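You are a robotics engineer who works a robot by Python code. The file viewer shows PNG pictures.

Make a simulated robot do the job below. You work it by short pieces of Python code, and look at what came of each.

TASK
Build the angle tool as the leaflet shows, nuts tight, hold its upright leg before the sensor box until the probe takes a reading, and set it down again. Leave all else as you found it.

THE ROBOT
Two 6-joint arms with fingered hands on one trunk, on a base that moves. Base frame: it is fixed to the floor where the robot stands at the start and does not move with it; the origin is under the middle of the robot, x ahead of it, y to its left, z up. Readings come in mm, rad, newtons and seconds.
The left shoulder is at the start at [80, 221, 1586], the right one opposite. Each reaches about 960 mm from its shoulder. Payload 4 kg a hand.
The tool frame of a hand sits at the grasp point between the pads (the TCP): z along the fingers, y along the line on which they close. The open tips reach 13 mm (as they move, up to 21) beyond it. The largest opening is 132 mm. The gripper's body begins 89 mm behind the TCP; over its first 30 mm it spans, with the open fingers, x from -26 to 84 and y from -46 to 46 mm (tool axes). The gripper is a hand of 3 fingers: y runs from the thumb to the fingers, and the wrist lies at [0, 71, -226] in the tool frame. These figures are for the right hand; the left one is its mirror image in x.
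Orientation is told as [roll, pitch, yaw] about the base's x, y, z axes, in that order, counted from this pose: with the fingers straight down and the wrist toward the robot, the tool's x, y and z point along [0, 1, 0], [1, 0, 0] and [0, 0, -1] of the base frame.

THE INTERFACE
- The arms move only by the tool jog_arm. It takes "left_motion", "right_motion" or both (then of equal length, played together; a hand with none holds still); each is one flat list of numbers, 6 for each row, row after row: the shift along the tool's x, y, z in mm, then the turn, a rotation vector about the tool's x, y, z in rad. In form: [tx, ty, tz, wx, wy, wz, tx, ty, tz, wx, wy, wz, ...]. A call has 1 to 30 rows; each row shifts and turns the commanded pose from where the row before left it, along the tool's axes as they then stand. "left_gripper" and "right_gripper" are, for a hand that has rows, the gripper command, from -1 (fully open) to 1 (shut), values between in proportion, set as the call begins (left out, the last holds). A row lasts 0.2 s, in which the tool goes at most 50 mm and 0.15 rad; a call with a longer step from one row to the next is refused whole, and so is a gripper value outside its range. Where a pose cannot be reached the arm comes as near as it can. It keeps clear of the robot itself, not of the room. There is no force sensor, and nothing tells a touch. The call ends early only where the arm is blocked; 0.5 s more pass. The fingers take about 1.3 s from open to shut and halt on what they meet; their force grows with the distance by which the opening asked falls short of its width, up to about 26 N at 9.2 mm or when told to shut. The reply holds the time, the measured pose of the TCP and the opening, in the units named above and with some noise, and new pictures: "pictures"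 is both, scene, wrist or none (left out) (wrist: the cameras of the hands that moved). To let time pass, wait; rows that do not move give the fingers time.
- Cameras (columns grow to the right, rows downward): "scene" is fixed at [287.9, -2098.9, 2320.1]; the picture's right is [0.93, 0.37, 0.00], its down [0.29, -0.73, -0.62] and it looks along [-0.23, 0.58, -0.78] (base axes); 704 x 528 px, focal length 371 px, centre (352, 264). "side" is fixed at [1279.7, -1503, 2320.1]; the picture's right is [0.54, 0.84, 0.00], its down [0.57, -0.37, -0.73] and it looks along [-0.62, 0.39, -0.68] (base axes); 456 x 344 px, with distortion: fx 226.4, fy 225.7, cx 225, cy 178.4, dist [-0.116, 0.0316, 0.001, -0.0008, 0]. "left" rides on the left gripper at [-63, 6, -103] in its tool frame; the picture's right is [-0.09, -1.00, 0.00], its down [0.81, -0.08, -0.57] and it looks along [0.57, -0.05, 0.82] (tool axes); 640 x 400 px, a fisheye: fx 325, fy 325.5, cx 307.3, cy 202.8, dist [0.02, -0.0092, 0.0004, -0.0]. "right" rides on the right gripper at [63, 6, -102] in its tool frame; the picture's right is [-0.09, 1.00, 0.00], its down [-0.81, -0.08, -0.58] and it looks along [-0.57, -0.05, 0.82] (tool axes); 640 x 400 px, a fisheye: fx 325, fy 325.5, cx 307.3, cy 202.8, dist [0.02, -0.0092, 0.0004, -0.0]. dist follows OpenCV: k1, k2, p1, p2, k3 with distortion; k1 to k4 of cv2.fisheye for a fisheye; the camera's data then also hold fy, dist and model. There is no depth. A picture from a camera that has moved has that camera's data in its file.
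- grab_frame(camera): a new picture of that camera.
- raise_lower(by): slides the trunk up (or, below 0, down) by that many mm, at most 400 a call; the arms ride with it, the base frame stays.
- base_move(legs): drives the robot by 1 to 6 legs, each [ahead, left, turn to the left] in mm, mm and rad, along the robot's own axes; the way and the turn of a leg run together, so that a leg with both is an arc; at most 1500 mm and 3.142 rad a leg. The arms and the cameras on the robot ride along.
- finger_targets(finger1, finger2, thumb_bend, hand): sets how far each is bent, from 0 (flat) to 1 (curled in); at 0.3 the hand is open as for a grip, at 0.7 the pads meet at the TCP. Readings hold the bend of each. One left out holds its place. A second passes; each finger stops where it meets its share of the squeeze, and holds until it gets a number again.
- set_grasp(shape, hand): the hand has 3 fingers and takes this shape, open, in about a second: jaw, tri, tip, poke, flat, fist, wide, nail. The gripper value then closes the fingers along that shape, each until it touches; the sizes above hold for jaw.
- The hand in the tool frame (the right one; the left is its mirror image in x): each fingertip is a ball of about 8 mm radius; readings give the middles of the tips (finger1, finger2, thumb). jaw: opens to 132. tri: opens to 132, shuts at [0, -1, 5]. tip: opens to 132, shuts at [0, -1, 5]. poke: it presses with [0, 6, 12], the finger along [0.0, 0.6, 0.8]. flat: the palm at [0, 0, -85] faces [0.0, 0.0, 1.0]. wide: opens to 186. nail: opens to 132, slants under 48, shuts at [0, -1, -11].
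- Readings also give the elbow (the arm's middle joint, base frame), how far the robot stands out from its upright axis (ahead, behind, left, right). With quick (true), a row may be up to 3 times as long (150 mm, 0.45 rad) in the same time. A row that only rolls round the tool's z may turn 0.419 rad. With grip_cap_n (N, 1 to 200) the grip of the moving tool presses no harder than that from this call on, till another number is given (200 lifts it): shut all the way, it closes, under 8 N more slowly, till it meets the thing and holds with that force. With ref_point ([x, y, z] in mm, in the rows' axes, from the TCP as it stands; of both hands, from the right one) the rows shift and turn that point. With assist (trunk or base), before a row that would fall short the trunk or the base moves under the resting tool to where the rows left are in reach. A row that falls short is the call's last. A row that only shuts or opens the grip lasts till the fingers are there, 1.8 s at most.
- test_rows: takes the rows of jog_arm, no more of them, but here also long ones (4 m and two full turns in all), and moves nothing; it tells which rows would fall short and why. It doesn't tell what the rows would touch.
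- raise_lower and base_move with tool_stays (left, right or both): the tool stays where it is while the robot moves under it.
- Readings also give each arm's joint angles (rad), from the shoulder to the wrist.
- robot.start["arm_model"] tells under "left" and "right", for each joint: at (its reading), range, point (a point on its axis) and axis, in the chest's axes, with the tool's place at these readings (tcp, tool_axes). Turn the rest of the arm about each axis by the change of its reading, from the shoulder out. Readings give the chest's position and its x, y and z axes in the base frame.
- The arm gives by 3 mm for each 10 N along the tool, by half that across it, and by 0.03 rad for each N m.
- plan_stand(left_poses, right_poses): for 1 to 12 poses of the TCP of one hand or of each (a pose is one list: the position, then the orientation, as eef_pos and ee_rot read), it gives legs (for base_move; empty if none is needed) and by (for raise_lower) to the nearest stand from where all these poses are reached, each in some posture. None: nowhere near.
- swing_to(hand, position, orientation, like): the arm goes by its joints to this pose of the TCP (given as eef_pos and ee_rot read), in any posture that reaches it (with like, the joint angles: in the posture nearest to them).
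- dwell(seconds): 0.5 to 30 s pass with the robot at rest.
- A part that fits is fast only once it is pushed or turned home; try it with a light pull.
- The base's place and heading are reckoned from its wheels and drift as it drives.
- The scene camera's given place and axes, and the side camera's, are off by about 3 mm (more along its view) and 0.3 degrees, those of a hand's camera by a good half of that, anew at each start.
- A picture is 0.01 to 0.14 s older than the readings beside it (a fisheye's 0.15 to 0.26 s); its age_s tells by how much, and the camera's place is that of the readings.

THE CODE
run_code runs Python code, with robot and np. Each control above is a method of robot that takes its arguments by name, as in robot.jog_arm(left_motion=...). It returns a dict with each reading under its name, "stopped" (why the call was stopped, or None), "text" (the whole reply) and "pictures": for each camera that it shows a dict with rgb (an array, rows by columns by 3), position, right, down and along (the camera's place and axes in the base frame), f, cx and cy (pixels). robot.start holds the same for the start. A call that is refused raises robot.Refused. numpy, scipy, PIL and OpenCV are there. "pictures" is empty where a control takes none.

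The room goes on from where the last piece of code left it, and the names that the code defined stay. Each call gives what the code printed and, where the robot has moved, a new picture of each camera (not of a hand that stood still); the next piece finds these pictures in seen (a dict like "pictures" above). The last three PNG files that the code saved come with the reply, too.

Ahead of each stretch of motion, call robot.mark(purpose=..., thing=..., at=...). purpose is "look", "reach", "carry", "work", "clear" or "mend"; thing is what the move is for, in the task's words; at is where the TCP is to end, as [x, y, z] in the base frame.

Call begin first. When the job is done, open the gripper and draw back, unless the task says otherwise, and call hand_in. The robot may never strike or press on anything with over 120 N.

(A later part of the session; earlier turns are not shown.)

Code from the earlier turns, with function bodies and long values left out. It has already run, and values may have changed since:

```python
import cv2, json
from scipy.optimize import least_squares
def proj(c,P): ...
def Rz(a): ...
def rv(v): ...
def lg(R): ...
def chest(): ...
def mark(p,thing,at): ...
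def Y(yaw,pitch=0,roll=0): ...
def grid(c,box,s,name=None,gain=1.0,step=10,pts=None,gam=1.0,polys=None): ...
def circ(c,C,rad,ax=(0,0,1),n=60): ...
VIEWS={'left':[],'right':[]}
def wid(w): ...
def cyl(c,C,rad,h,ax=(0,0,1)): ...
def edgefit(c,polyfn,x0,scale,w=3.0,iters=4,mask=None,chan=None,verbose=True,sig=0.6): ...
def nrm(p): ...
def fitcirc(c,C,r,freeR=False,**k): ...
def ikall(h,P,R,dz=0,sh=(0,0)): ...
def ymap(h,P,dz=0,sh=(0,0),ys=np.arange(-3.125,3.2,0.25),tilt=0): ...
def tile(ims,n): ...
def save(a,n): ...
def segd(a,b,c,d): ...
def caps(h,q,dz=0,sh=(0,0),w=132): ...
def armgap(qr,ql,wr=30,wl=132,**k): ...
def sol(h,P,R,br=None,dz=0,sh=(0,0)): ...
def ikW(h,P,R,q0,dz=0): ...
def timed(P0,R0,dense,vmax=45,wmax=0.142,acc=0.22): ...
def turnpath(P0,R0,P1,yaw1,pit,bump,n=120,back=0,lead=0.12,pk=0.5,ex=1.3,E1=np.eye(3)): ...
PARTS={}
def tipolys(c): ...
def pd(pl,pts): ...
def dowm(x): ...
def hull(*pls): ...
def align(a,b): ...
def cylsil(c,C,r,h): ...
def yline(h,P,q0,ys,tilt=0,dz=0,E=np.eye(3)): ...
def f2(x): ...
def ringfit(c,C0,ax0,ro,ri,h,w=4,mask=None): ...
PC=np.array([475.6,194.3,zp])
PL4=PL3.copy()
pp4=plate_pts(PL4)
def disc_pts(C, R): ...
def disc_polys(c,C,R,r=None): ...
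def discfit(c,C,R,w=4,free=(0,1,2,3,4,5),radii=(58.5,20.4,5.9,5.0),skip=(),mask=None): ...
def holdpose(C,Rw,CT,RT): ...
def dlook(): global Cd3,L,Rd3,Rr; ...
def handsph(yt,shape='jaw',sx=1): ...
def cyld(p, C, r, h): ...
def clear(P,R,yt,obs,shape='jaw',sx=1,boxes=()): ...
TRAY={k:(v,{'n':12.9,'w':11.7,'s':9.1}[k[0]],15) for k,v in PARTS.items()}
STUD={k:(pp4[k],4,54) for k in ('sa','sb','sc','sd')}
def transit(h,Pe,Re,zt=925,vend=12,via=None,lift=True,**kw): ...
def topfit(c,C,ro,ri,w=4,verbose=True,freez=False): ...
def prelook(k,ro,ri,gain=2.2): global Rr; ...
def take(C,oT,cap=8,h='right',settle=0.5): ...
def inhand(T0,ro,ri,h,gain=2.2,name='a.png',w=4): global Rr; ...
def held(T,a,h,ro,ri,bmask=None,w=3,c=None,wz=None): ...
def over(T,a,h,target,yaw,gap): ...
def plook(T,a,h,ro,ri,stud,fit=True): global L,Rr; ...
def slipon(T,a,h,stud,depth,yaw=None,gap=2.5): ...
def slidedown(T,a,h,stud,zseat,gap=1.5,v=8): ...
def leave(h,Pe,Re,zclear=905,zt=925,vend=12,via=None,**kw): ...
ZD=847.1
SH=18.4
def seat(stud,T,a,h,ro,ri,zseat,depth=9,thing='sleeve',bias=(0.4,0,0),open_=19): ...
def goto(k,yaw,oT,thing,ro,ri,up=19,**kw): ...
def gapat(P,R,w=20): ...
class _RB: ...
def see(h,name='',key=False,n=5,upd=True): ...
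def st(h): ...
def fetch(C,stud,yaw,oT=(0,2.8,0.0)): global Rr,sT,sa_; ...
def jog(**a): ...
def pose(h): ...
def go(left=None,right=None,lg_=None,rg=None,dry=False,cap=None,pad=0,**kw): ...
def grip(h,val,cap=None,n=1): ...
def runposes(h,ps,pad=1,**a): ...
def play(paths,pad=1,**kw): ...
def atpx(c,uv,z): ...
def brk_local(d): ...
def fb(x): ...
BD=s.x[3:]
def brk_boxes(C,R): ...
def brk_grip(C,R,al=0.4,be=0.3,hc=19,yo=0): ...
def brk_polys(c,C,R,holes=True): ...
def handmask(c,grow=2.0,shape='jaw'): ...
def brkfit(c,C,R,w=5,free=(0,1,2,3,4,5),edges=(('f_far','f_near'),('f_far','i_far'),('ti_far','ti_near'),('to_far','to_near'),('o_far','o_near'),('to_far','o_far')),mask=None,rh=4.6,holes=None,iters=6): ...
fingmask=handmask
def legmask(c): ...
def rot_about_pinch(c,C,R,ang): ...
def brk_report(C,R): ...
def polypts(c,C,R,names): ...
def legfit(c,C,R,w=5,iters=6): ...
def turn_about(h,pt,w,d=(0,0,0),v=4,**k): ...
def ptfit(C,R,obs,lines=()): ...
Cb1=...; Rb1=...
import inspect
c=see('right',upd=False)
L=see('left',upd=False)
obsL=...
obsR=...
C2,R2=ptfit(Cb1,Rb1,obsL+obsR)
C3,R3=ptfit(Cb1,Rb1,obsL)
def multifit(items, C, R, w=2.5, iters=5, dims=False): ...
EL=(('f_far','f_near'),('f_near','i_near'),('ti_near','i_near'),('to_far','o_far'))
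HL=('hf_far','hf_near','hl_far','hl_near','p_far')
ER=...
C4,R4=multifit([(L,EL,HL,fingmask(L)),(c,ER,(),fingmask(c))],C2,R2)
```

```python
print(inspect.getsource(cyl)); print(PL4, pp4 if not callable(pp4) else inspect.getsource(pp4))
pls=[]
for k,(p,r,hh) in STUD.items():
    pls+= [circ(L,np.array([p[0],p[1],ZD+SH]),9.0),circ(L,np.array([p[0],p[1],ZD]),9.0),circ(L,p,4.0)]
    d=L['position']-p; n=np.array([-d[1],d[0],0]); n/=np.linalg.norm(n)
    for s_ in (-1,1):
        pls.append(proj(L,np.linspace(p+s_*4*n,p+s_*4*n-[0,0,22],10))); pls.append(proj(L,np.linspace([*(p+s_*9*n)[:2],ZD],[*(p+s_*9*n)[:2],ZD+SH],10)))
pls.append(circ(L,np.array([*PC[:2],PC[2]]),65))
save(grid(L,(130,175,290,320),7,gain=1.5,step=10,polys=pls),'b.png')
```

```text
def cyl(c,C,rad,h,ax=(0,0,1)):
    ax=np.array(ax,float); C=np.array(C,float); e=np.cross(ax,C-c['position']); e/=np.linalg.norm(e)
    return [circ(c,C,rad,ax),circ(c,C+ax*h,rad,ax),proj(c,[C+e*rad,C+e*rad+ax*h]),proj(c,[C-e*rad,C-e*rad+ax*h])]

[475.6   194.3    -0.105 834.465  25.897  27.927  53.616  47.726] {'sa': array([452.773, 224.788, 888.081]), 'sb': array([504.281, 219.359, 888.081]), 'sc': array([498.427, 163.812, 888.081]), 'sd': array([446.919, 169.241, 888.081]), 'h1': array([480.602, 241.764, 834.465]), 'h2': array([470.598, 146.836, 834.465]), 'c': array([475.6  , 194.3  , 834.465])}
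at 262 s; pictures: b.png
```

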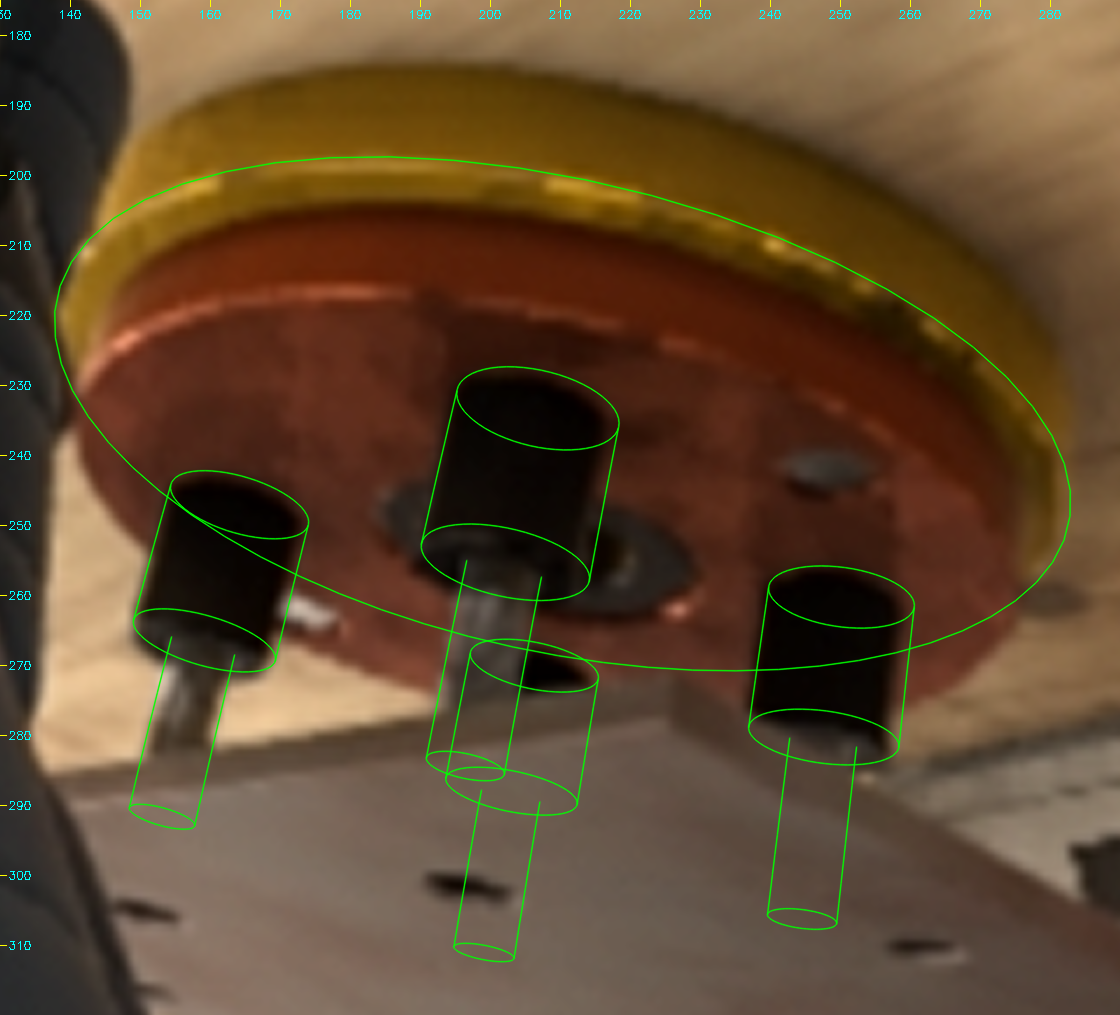

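```python
Cb=(C2+C4)/2; Rb=rv(0.5*lg(R4@R2.T))@R2; brk_report(Cb,Rb)
P,R=pose('right')
BT_=R.T@(Cb-P); BRT=R.T@Rb
Pt_,Rt_=holdpose(np.array([PC[0],PC[1],888.1+4.6+2.2]),Rz(-0.105),BT_,BRT)
print(Pt_-P,lg(Rt_@R.T))
Pe_,Re_=holdpose(np.array([PC[0],PC[1],870.1]),Rz(-0.105),BT_,BRT)
go(right=[(Pt_,Rt_,20,0),(Pe_,Re_,20,0)],dry=True)
mark('carry','angle bracket',Pe_)
go(right=[(Pt_,Rt_,20,0)])
c=see('right',upd=False); L=see('left',upd=False)
C5=c['Pt']+c['Rt']@BT_; R5=c['Rt']@BRT; brk_report(C5,R5)
C5,R5=multifit([(L,EL,HL,fingmask(L)),(c,ER,(),fingmask(c))],C5,R5,w=3); brk_report(C5,R5)
save(grid(L,(125,235,345,380),5.5,gain=1.6,step=10,polys=brk_polys(L,C5,R5)),'b.png')
save(grid(L,(125,235,345,380),5.5,gain=1.6,step=10,polys=brk_polys(L,np.array([PC[0],PC[1],C5[2]]),Rz(-0.105))),'a.png')
save(grid(c,(210,0,510,350),3,gain=1.8,step=20,polys=brk_polys(c,C5,R5)),'c.png')
```

```text
C [476.1 197.8 901.7] rot [ 0.007 -0.03   0.   ] tilt x,y 0.029 0.011 yaw -0.13 z free 896.4 894.7 z leg 900.0 898.3
[ 0.47  -1.659 -8.712] [-0.007  0.03   0.025]
right 3 {'margin': np.float64(0.64), 'err': np.float64(0.0), 'dq': np.float64(0.12), 'q': array([-0.56,  0.66,  0.  ,  0.93,  0.16, -1.29, -2.32])}
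right t 263.0 P [542.3 185.8 917.6] e [-0.5  0.8  0.7] rpy [-0.394 -0.567  3.088] w 4.1 stopped None
loc  81 rms 0.31 Pt [542.96 185.19 917.14] d [ 1.47 -1.26 -0.92] rpy [-0.393 -0.566  3.086]
loc  420 rms 0.25 Pt [409.88 351.87 885.88] d [0.41 0.03 0.47] rpy [ 0.351 -0.002 -2.306]
C [476.  194.3 894.4] rot [-0.    -0.013  0.   ] tilt x,y 0.013 0.001 yaw -0.103 z free 889.2 889.0 z leg 890.7 890.6
multifit [ 0.42  0.05  0.35  0.47  0.54 -1.28] rms 0.32
C [476.4 194.4 894.7] rot [ 0.004 -0.007  0.   ] tilt x,y 0.007 0.005 yaw -0.116 z free 890.2 889.4 z leg 891.0 890.2
at 263 s; pictures: scene, right, side, b.png, a.png, c.png
```

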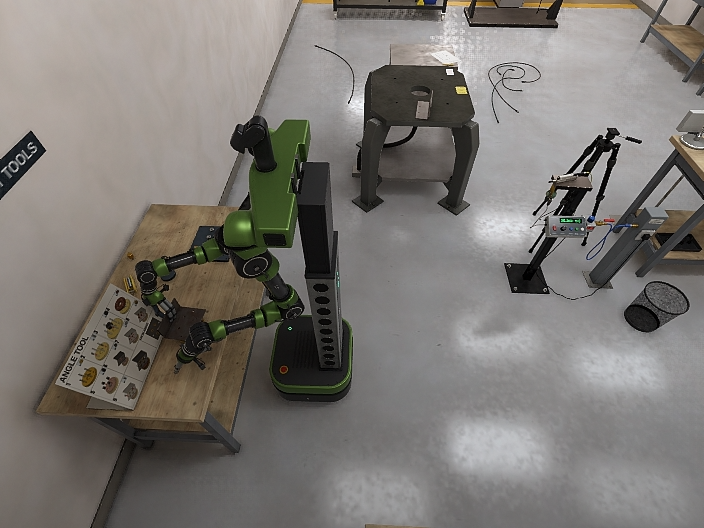

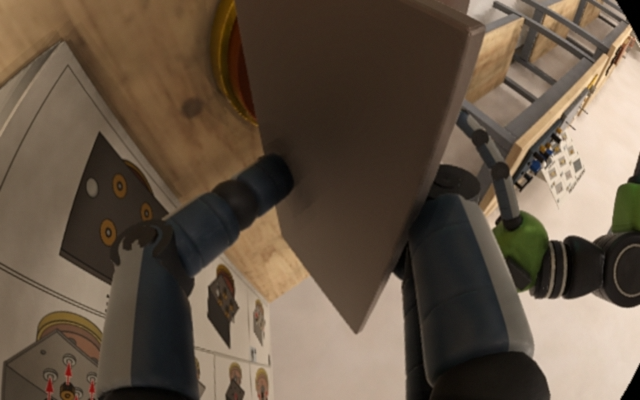

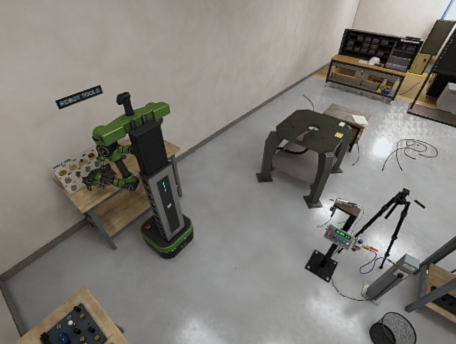

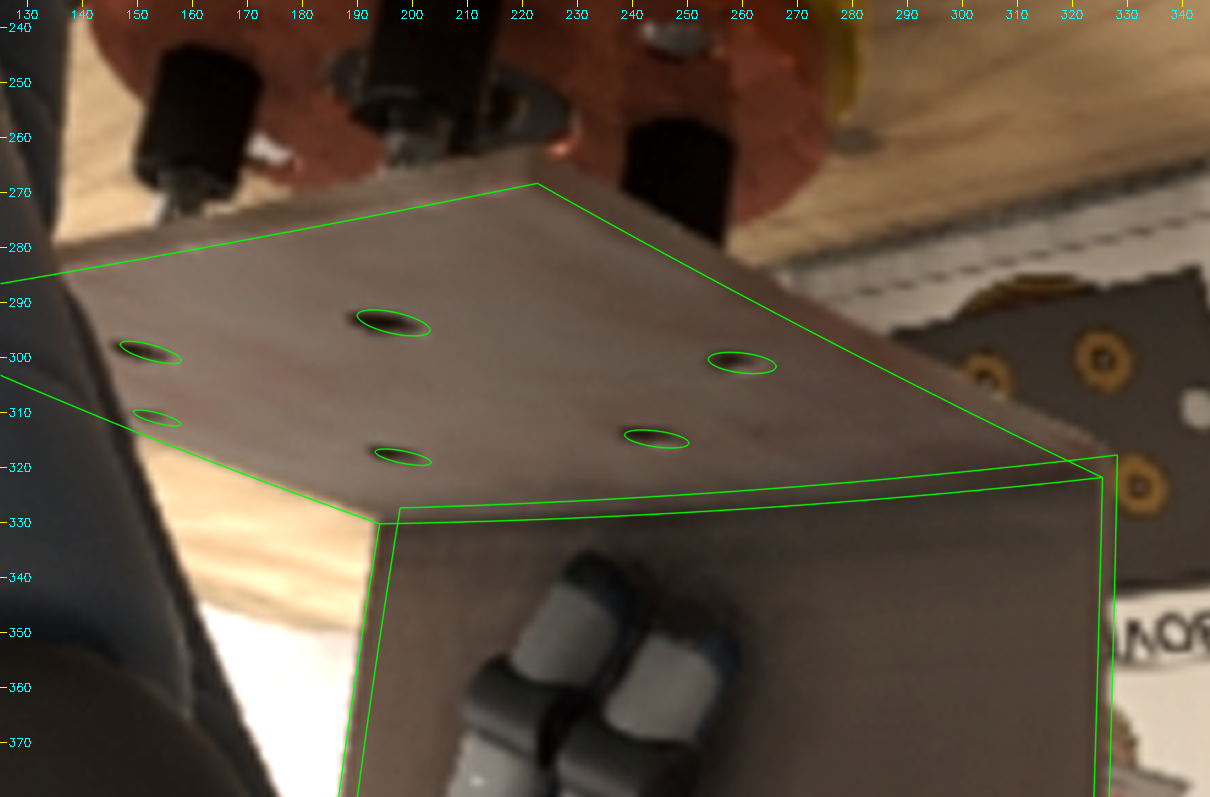

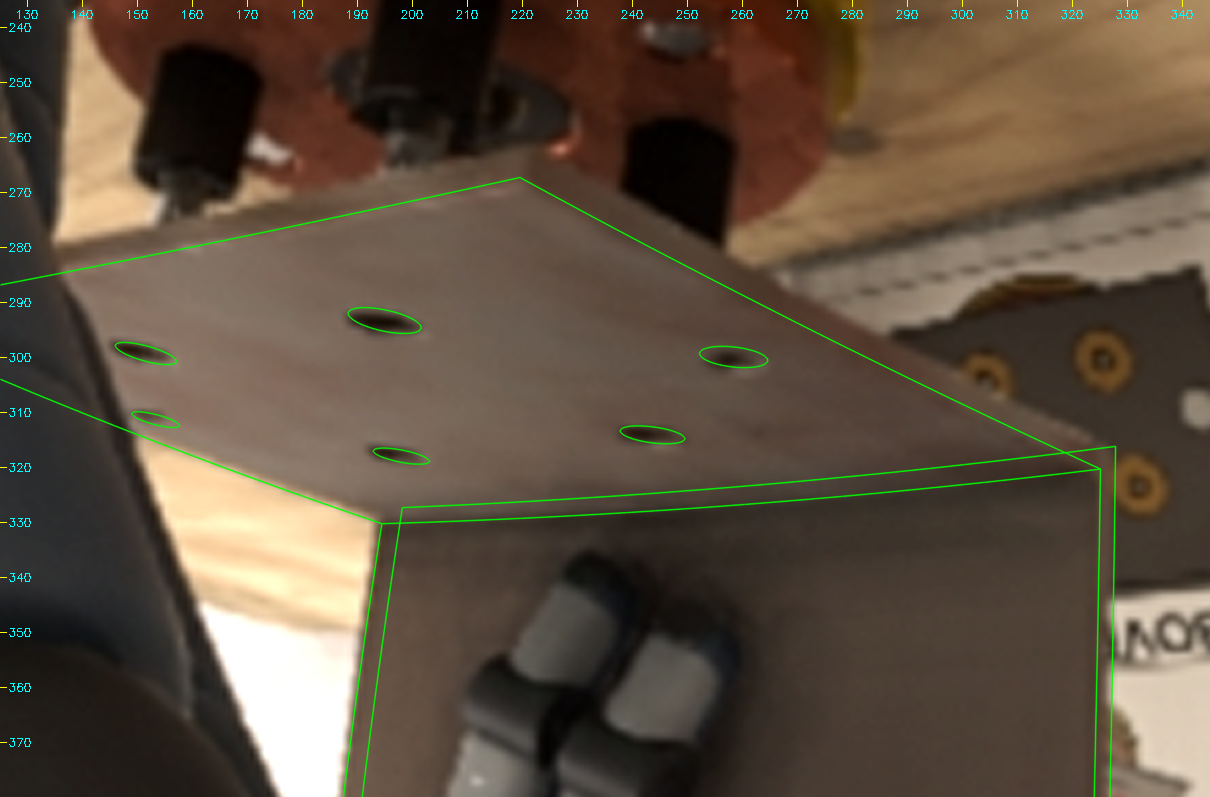

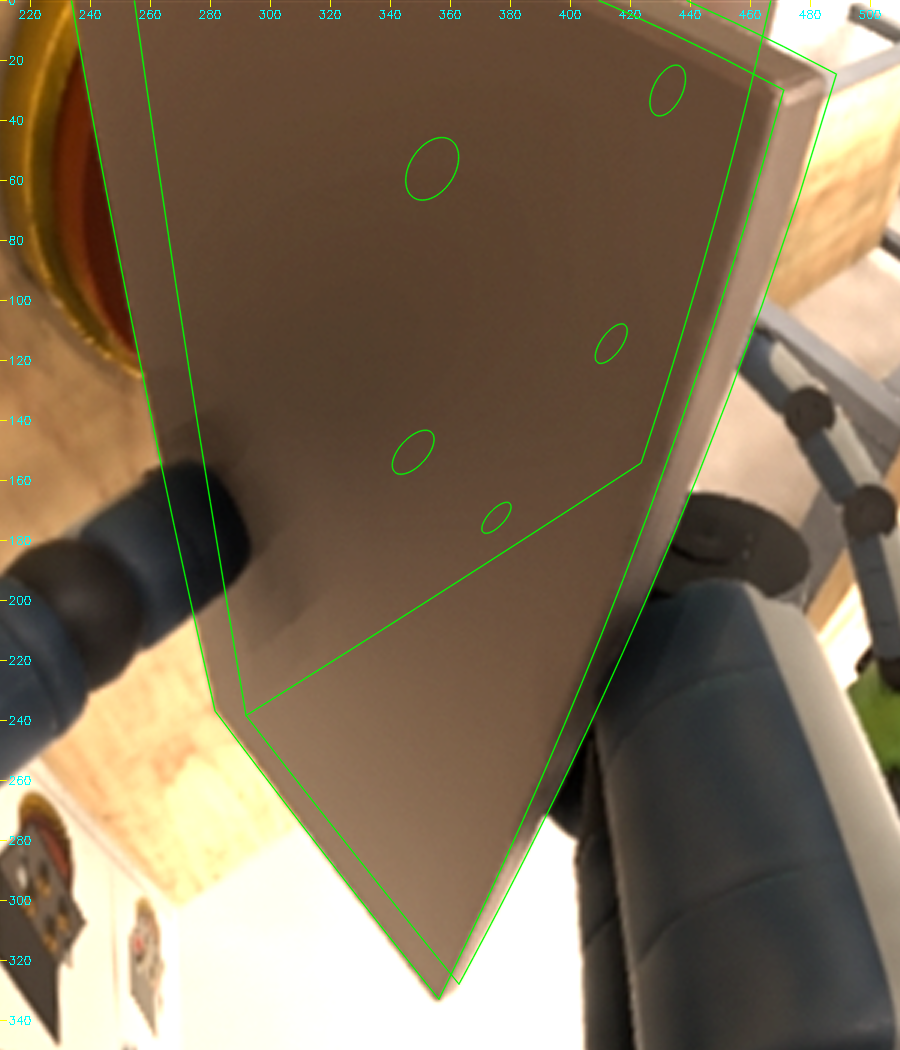

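```python
P,R=pose('right')
go(right=[(P+[-0.4,0,-10],R,12,0)])
c=see('right',upd=False); L=see('left',upd=False)
C6=c['Pt']+c['Rt']@BT_; R6=c['Rt']@BRT; brk_report(C6,R6)
save(grid(L,(125,225,345,370),5.5,gain=1.6,step=10,polys=brk_polys(L,C6,R6)),'b.png')
```

```text
right t 264.3 P [542.3 185.1 906.8] e [-0.1  0.1 -0.1] rpy [-0.393 -0.571  3.087] w 4.1 stopped None
loc  88 rms 0.23 Pt [542.22 184.97 907.51] d [ 0.2  -0.31  0.52] rpy [-0.394 -0.571  3.087]
loc  420 rms 0.25 Pt [409.98 351.91 885.86] d [0.22 0.06 0.57] rpy [ 0.351 -0.003 -2.307]
C [475.2 194.1 885. ] rot [ 0.001 -0.008  0.   ] tilt x,y 0.008 0.001 yaw -0.103 z free 880.1 879.9 z leg 881.1 880.9
at 264 s; pictures: scene, right, side, b.png
```

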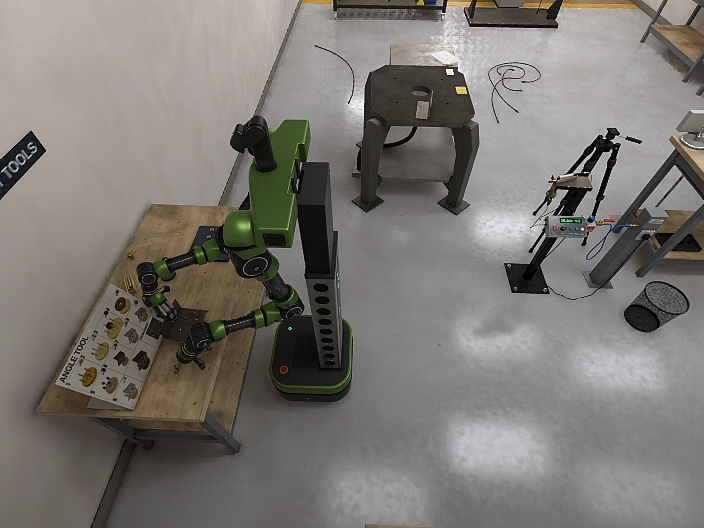

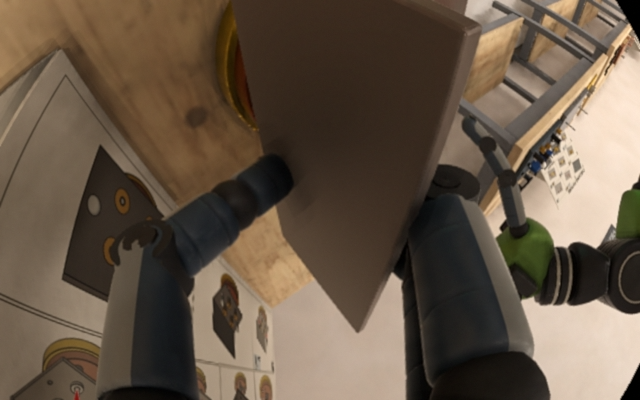

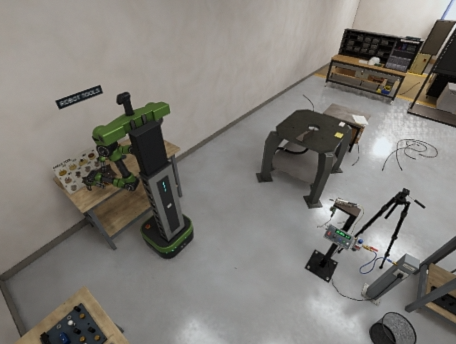

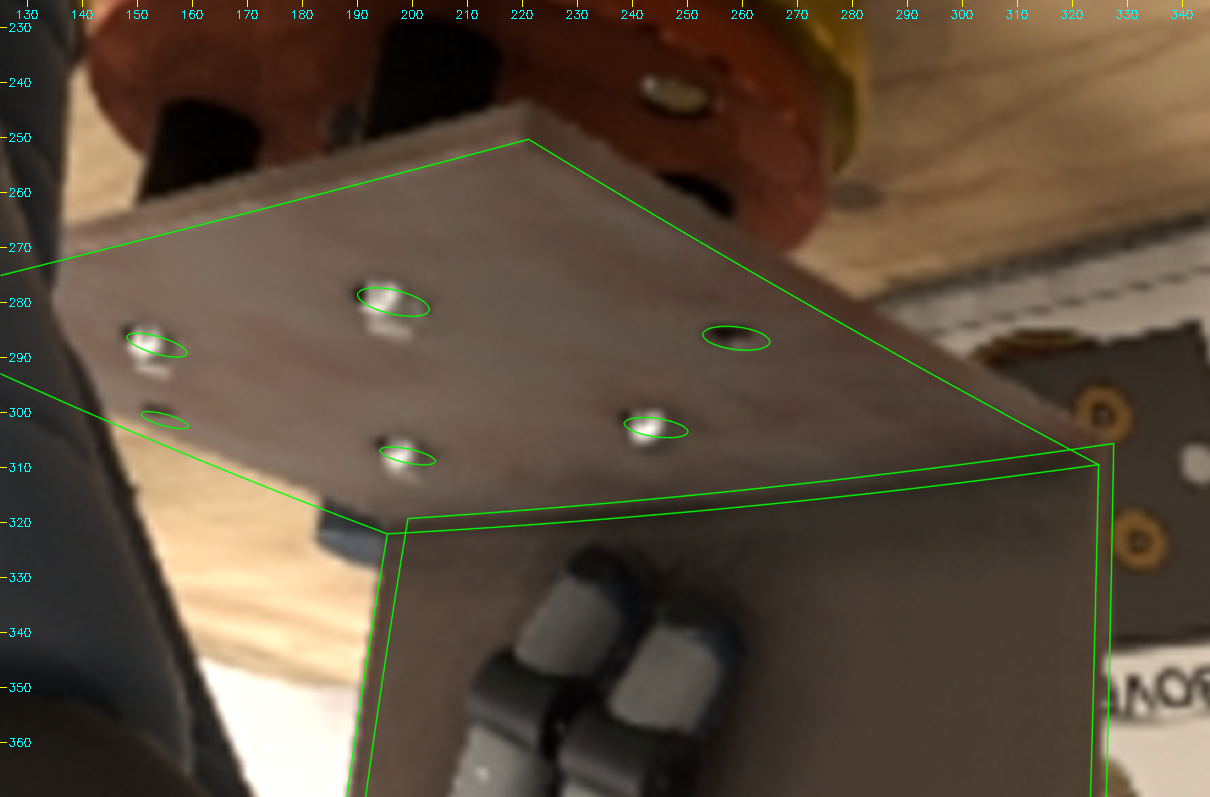

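```python
P,R=pose('right')
go(right=[(P+[0,0,-15.3],R,20,0)])
c=see('right',upd=False); L=see('left',upd=False)
C6=c['Pt']+c['Rt']@BT_; R6=c['Rt']@BRT; brk_report(C6,R6)
save(grid(L,(125,195,345,350),5.5,gain=1.6,step=10,polys=brk_polys(L,np.array([PC[0],PC[1],870.1]),Rz(-0.105))),'b.png')
```

```text
right t 265.1 P [541.6 184.  893.5] e [-0.8 -1.   2. ] rpy [-0.386 -0.575  3.086] w 4.1 stopped None
loc  36 rms 0.43 Pt [542.38 184.96 895.95] d [0.87 0.8  1.91] rpy [-0.388 -0.575  3.087]
loc  420 rms 0.26 Pt [409.7  351.82 886.01] d [0.36 0.04 0.71] rpy [ 0.351 -0.002 -2.306]
C [475.2 193.8 873.7] rot [-0.004 -0.004 -0.   ] tilt x,y 0.004 -0.004 yaw -0.101 z free 868.6 869.2 z leg 869.1 869.7
at 265 s; pictures: scene, right, side, b.png
```

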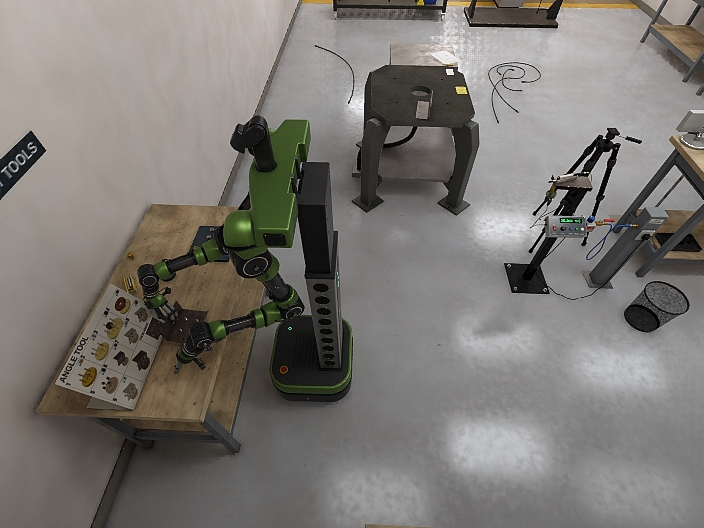

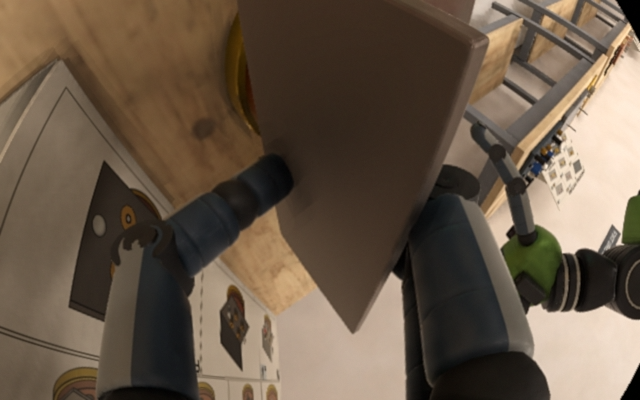

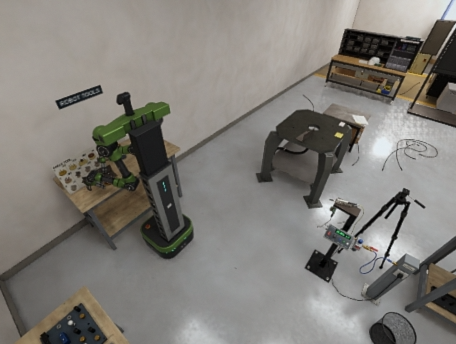

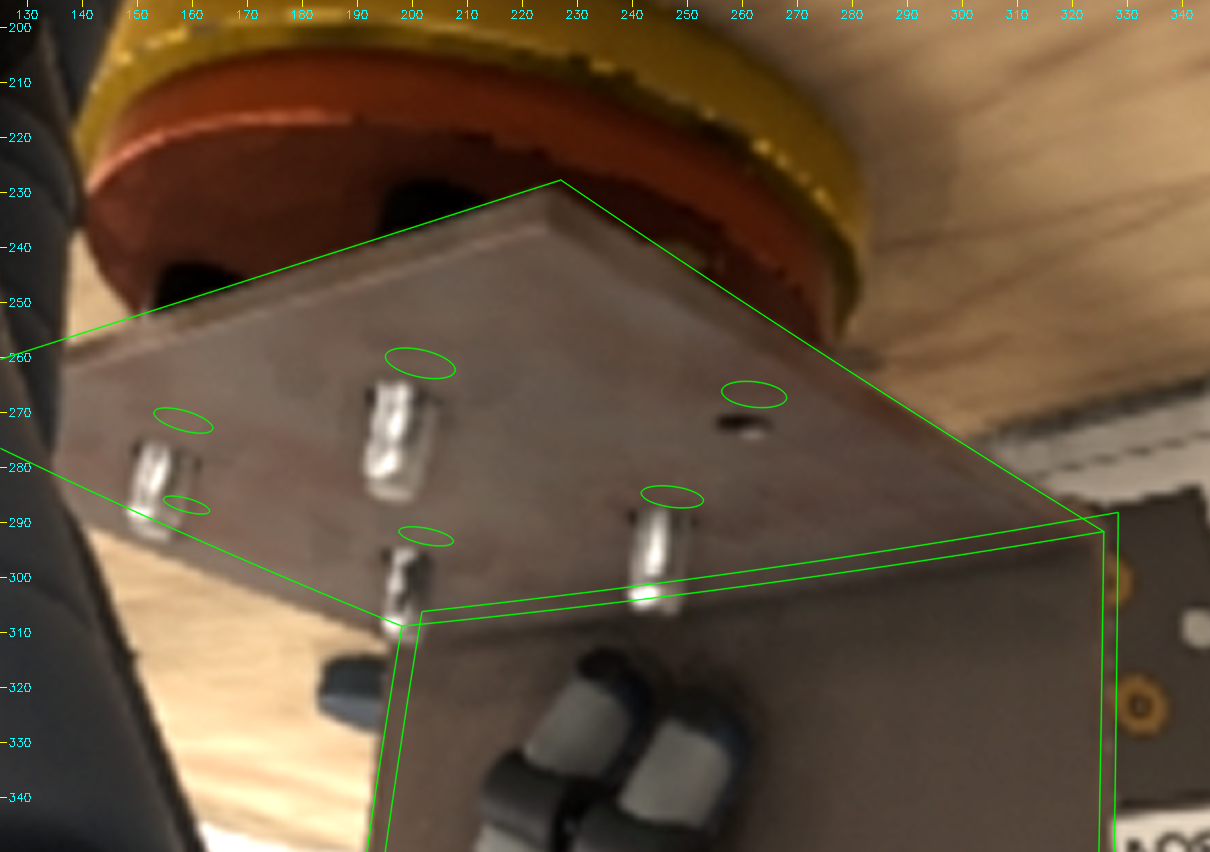

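```python
C7,R7=multifit([(L,EL,('p_far',),fingmask(L))],np.array([PC[0],PC[1],875.]),Rz(-0.105),w=3); brk_report(C7,R7)
pls=brk_polys(L,C7,R7)
for k,(p,r,hh) in STUD.items(): pls+=[(q,(255,0,255)) for q in cyl(L,[p[0],p[1],ZD],9,SH)]
save(grid(L,(125,195,345,350),5.5,gain=1.6,step=10,polys=pls),'b.png')
for cam in ('scene','side'):
    cc=seen[cam]
sc=robot.grab_frame(camera='scene')['pictures']['scene']
save(grid(sc,(130,270,230,370),9,gain=1.3),'a.png')
```

```text
multifit [-2.15  0.4   0.43 -0.71  3.17 -0.04] rms 0.29
C [473.4 194.7 875.4] rot [-0.007  0.032  0.   ] tilt x,y -0.031 -0.01 yaw -0.106 z free 871.6 873.3 z leg 867.9 869.5
at 265 s; pictures: b.png, a.png
```

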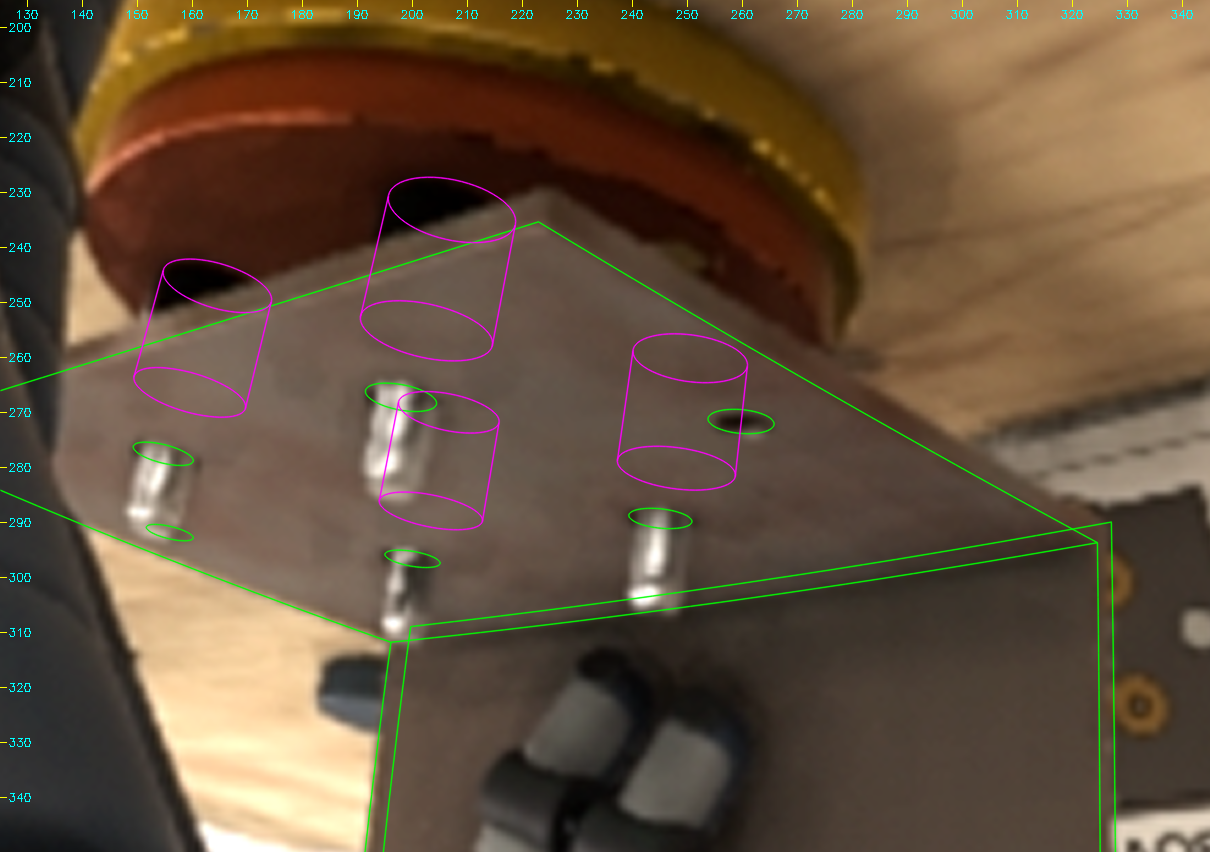

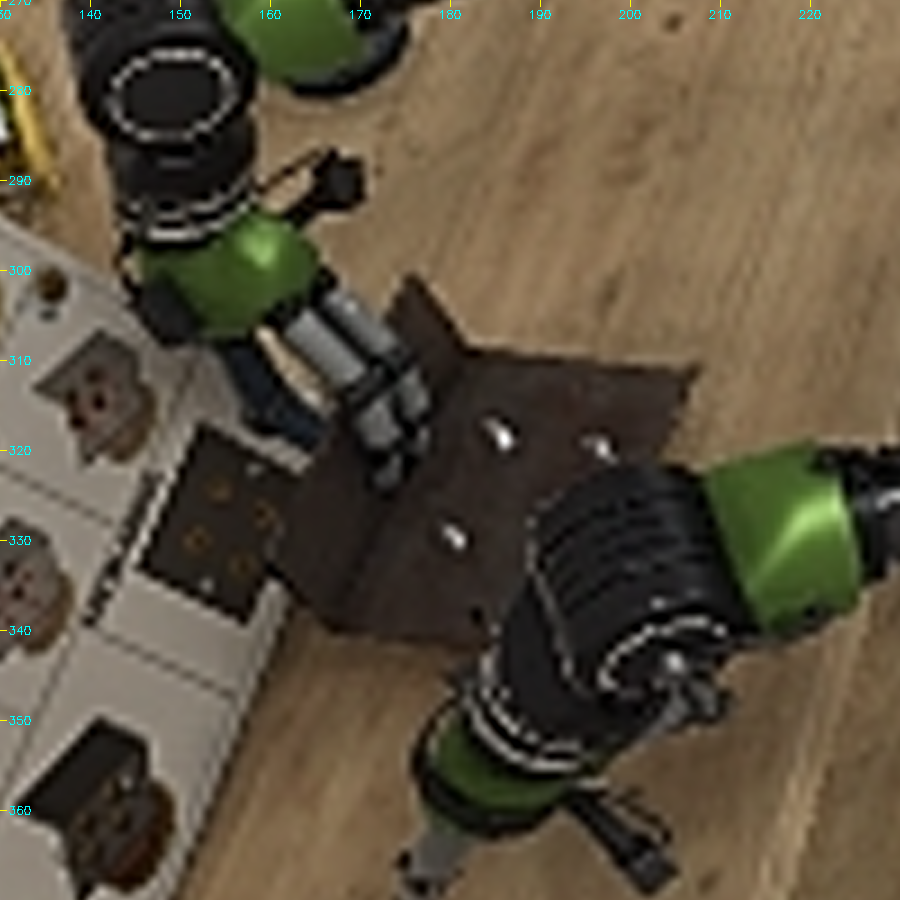

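```python
mark('clear','angle bracket',pose('right')[0]+[0,0,80])
grip('right',wid(24),cap=200,n=1)
c=see('right',upd=False); L=see('left',upd=False)
save(grid(L,(125,195,345,350),5.5,gain=1.6,step=10,polys=brk_polys(L,np.array([PC[0],PC[1],870.1]),Rz(-0.105))),'b.png')
```

```text
right t 267.2 P [540.6 185.2 891.6] e [-1.9  0.2  0.1] rpy [-0.393 -0.579  3.088] w 24.2 stopped None
[[12.3, 19.4, 5.0], [-12.1, 19.7, 5.2], [0.1, -21.9, 4.6]]
loc  89 rms 0.19 Pt [540.73 184.89 892.06] d [ 0.54 -0.62  0.21] rpy [-0.394 -0.579  3.088]
loc  420 rms 0.27 Pt [409.47 351.82 886.06] d [0.33 0.08 0.54] rpy [ 0.351 -0.002 -2.307]
at 267 s; pictures: scene, right, side, b.png
```

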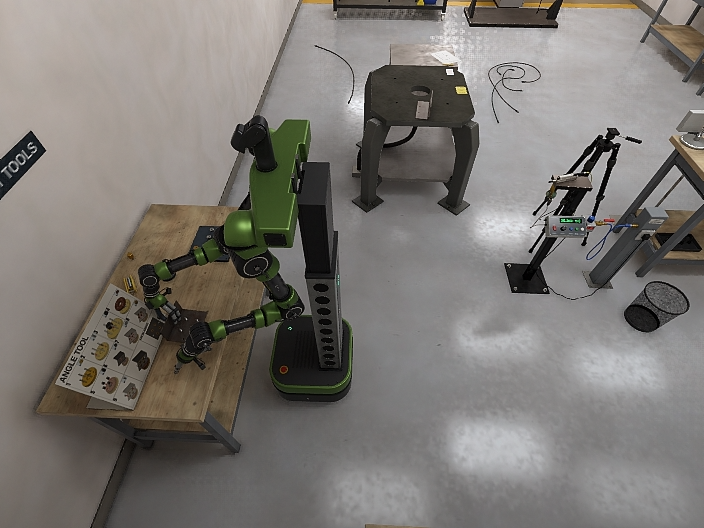

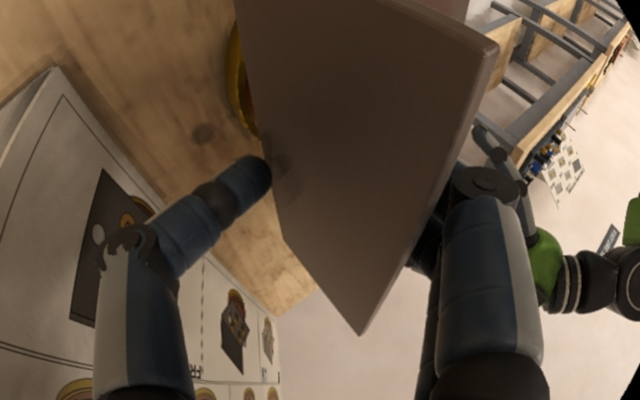

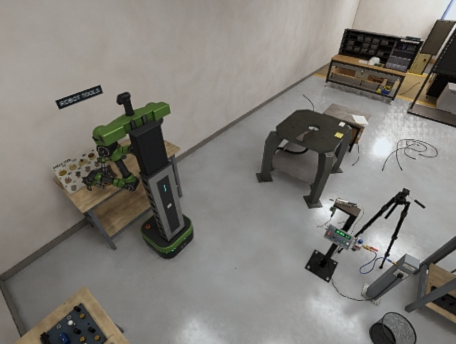

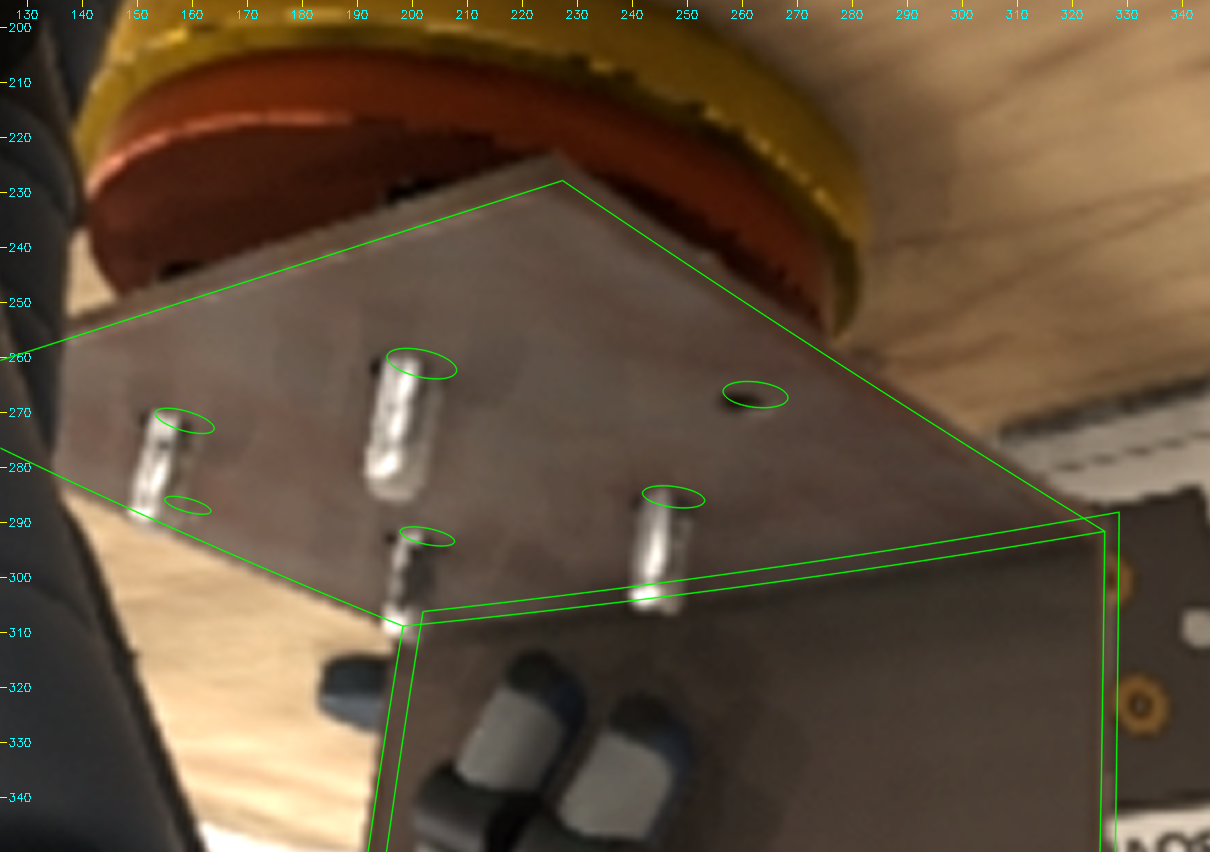

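```python
C7,R7=multifit([(L,EL,('p_far',),fingmask(L))],np.array([PC[0],PC[1],871.]),Rz(-0.105),w=3); brk_report(C7,R7)
C8,R8=multifit([(L,EL,('p_far',),fingmask(L)),(c,ER,(),fingmask(c))],np.array([PC[0],PC[1],871.]),Rz(-0.105),w=5,iters=7); brk_report(C8,R8)
```

```text
multifit [-1.58  0.6   0.71  0.1  -0.95  0.13] rms 0.28
C [474.  194.9 871.7] rot [ 0.001 -0.01   0.   ] tilt x,y 0.009 0.002 yaw -0.104 z free 866.8 866.5 z leg 867.9 867.6
multifit [-0.65  0.55  0.44 -0.12 -1.49 -0.32] rms 0.29
C [475.  194.8 871.4] rot [-0.001 -0.015  0.   ] tilt x,y 0.015 0.0 yaw -0.108 z free 866.1 866.0 z leg 867.9 867.9
at 267 s; pictures: none, as the robot has not moved
```

```python
ZF=871.2
print(chest())
print([ (j['at'],j['range']) for j in robot.start['arm_model']['right']['joints']] if 'joints' in robot.start['arm_model']['right'] else robot.start['arm_model']['right'])
ys=np.arange(-3.125,3.2,0.25)
print('            ',''.join('|' if abs(y-round(y))<0.13 and y>round(y) else ' ' for y in ys))
import time
t0=time.time()
for sh in [(0,0),(0,150),(0,300)]:
    for dz in (0,80):
        print(sh,dz)
        for nm,P_ in (('sb',[504,219,890]),('sd',[447,169,890]),('wD',[540,-413,860])):
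            print('  %-10s'%nm,ymap('right',np.array(P_,float),dz,sh))
print(time.time()-t0)
```

```text
(array([   4.83,   -0.59, 1407.3 ]), array([[ 1.   ,  0.004,  0.002],
       [-0.004,  1.   ,  0.001],
       [-0.002, -0.001,  1.   ]]))
{'at': [0.14469, 0.72588, 0.0, 0.60703, -0.10297, -2.02179, -0.15638], 'range': [[-1.8675, 1.8675], [-1.15192, 2.16421], [0.0, 0.0], [0.03491, 2.56563], [-2.86234, 2.86234], [-2.00713, 2.00713], [-3.00197, 3.00197]], 'point': [[74.7, -222.1, 103.8], [75.0, -222.0, 0.2], [149.2, -232.7, -83.7], [350.2, -261.8, -254.2], [446.8, -275.9, -316.6], [670.6, -308.4, -370.7], [625.9, -308.4, -424.6]], 'axis': [[0.0031, 0.0008, -1.0], [-0.1443, -0.9895, -0.0012], [0.0, 0.0, 0.0], [-0.1443, -0.9895, -0.0012], [0.9624, -0.14, -0.2328], [-0.1198, -0.9879, 0.0987], [-0.6389, 0.0006, -0.7693]], 'slides': [False, False, False, False, False, False, False], 'tcp': [601.1, -308.2, -596.7], 'tool_axes': [[0.0, 1.0, 0.0008], [1.0, 0.0, 0.0051], [0.0051, 0.0008, -1.0]]}
              |   |   |   |   |   |   |
(0, 0) 0
  sb         ###.########+.......######
  sd         ###.+######+.........+####
  wD         ######+.........+######++#
(0, 0) 80
  sb         ###.######............+###
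  sd         ###.#########+++++++######
  wD         ########++...++########++#
(0, 150) 0
  sb         ##.+######..........+#####
  sd         ##.+#####+...........+####
  wD         ######+++++++++#######++##
(0, 150) 80
  sb         ##.+#######++.....++######
  sd         ##.#######+.........######
  wD         #####...........######++##
(0, 300) 0
  sb         #.+#####+...........+#####
  sd         #.#####+............+#####
  wD         ##................####.###
(0, 300) 80
  sb         #.#######+........+#######
  sd         #.#######..........#######
  wD         ..........................
23.572593688964844
at 267 s; pictures: none, as the robot has not moved
```

```python
print(PARTS); print(TRAY)
best=[]
for h in VIEWS:
    for i,v in enumerate(VIEWS[h]):
        if 'Pt' not in v: continue
        for k in ('wA','nutA'):
            p=np.array([543.6,-245.2,849.]) if k=='wA' else np.array([492.7,-261.9,845])
            d=p-v['position']
            if d@v['along']>0.5*np.linalg.norm(d):
                uv=proj(v,p)
                if 10<uv[0]<630 and 10<uv[1]<390: best.append((round(np.linalg.norm(d)),h,i,k,uv.round(),round(float(-d[2]/np.linalg.norm(d)),2)))
best.sort(key=lambda t:t[0]); print(best[:24])
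BX=brk_boxes(np.array([PC[0],PC[1],ZF]),Rz(-0.105))
for shape,zt in (('jaw',ZF+16),('jaw',ZF+22),('nail',ZF+3),('nail',ZF+8)):
    for yt in (19,24):
        print(shape,zt,yt,[(y,round(clear(np.r_[pp4['sb'][:2],zt],Y(y),yt,{},shape,1,{'leg':BX['leg']})[0],1)) for y in (0.9,1.1,1.3,1.47,1.7,1.8,1.9,2.0,2.1,2.2)])
```

```text
{'nutA': array([ 492.7, -261.9,  851.8]), 'nutB': array([ 487.8, -336.3,  851.8]), 'nutC': array([ 489.8, -390.4,  851.7]), 'nutD': array([ 587.2, -275.4,  851.6]), 'wA': array([ 543.63 , -245.215,  849.294]), 'wB': array([ 542.446, -301.295,  849.017]), 'wC': array([ 541.018, -357.182,  849.045]), 'sA': array([ 580.725, -243.224,  855.64 ]), 'sB': array([ 593.3, -312.9,  855.7]), 'sC': array([ 588.023, -357.971,  855.63 ]), 'wD': array([ 539.616, -413.294,  849.045]), 'sD': array([ 590.901, -407.722,  855.63 ])}
{'nutA': (array([ 492.7, -261.9,  851.8]), 12.9, 15), 'nutB': (array([ 487.8, -336.3,  851.8]), 12.9, 15), 'nutC': (array([ 489.8, -390.4,  851.7]), 12.9, 15), 'nutD': (array([ 587.2, -275.4,  851.6]), 12.9, 15), 'wA': (array([ 543.63 , -245.215,  849.294]), 11.7, 15), 'wB': (array([ 542.446, -301.295,  849.017]), 11.7, 15), 'wC': (array([ 541.018, -357.182,  849.045]), 11.7, 15), 'sA': (array([ 580.725, -243.224,  855.64 ]), 9.1, 15), 'sB': (array([ 593.3, -312.9,  855.7]), 9.1, 15), 'sC': (array([ 588.023, -357.971,  855.63 ]), 9.1, 15), 'wD': (array([ 539.616, -413.294,  849.045]), 11.7, 15), 'sD': (array([ 590.901, -407.722,  855.63 ]), 9.1, 15), 'b1': (array([ 438., -355.,  878.]), 9, 40), 'b2': (array([ 437., -411.,  878.]), 9, 40)}
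[(93, 'right', 9, 'nutA', array([365.,  34.]), 0.98), (96, 'right', 8, 'nutA', array([364.,  34.]), 0.98), (98, 'right', 10, 'nutA', array([361.,  35.]), 0.98), (110, 'right', 4, 'nutA', array([348.,  25.]), 0.99), (110, 'right', 5, 'nutA', array([349.,  26.]), 0.99), (115, 'right', 6, 'nutA', array([347.,  23.]), 0.99), (117, 'right', 3, 'nutA', array([351.,  24.]), 0.99), (124, 'right', 94, 'wA', array([403., 134.]), 0.88), (126, 'right', 7, 'nutA', array([340.,  21.]), 0.99), (133, 'right', 88, 'wA', array([497.,  57.]), 0.84), (133, 'right', 89, 'wA', array([497.,  57.]), 0.84), (137, 'right', 90, 'wA', array([490.,  57.]), 0.85), (139, 'right', 94, 'nutA', array([512.,  63.]), 0.81), (141, 'right', 93, 'wA', array([391., 120.]), 0.91), (150, 'right', 51, 'nutA', array([326., 302.]), 0.61), (150, 'right', 87, 'wA', array([479.,  57.]), 0.87), (152, 'right', 50, 'nutA', array([327., 299.]), 0.61), (155, 'right', 49, 'nutA', array([324., 290.]), 0.64), (155, 'right', 93, 'nutA', array([490.,  57.]), 0.85), (161, 'right', 52, 'nutA', array([325., 276.]), 0.67), (168, 'right', 2, 'nutA', array([340.,  18.]), 0.99), (186, 'right', 84, 'nutA', array([576., 159.]), 0.61), (189, 'right', 84, 'wA', array([518., 241.]), 0.58), (193, 'right', 51, 'wA', array([311., 363.]), 0.45)]
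jaw 887.2 19 [(0.9, -4.6), (1.1, 2.5), (1.3, 10.7), (1.47, 18.3), (1.7, 17.7), (1.8, 13.2), (1.9, 8.9), (2.0, 4.8), (2.1, 0.9), (2.2, -2.8)]
jaw 887.2 24 [(0.9, -5.9), (1.1, 1.6), (1.3, 10.3), (1.47, 18.3), (1.7, 17.2), (1.8, 12.5), (1.9, 7.9), (2.0, 3.5), (2.1, -0.6), (2.2, -4.4)]
jaw 893.2 19 [(0.9, -4.6), (1.1, 2.5), (1.3, 10.7), (1.47, 18.3), (1.7, 17.7), (1.8, 13.2), (1.9, 8.9), (2.0, 4.8), (2.1, 0.9), (2.2, -2.8)]
jaw 893.2 24 [(0.9, -5.9), (1.1, 1.6), (1.3, 10.3), (1.47, 18.3), (1.7, 17.2), (1.8, 12.5), (1.9, 7.9), (2.0, 3.5), (2.1, -0.6), (2.2, -4.4)]
nail 874.2 19 [(0.9, -10.0), (1.1, -1.1), (1.3, 9.1), (1.47, 18.3), (1.7, 15.4), (1.8, 9.9), (1.9, 4.6), (2.0, -0.4), (2.1, -5.2), (2.2, -9.6)]
nail 874.2 24 [(0.9, -11.1), (1.1, -1.8), (1.3, 9.1), (1.47, 18.3), (1.7, 14.9), (1.8, 9.3), (1.9, 3.8), (2.0, -1.4), (2.1, -6.3), (2.2, -10.9)]
nail 879.2 19 [(0.9, -10.0), (1.1, -1.1), (1.3, 9.1), (1.47, 18.3), (1.7, 15.4), (1.8, 9.9), (1.9, 4.6), (2.0, -0.4), (2.1, -5.2), (2.2, -9.6)]
nail 879.2 24 [(0.9, -11.1), (1.1, -1.8), (1.3, 9.1), (1.47, 18.3), (1.7, 14.9), (1.8, 9.3), (1.9, 3.8), (2.0, -1.4), (2.1, -6.3), (2.2, -10.9)]
at 267 s; pictures: none, as the robot has not moved
```

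```python
ims=[]
for i,k in ((94,'wA'),(88,'wA'),(84,'wA'),(51,'wA'),(94,'nutA'),(51,'nutA')):
    v=VIEWS['right'][i]; p=PARTS[k]; u=proj(v,p)
    ims.append(grid(v,(u[0]-45,u[1]-45,u[0]+45,u[1]+45),4.5,gain=1.4,step=20))
save(tile(ims,3),'a.png')
save(grid(VIEWS['right'][84],(300,100,640,400),3.4,gain=1.3,step=20),'b.png')
```

```text
at 267 s; pictures: a.png, b.png
```

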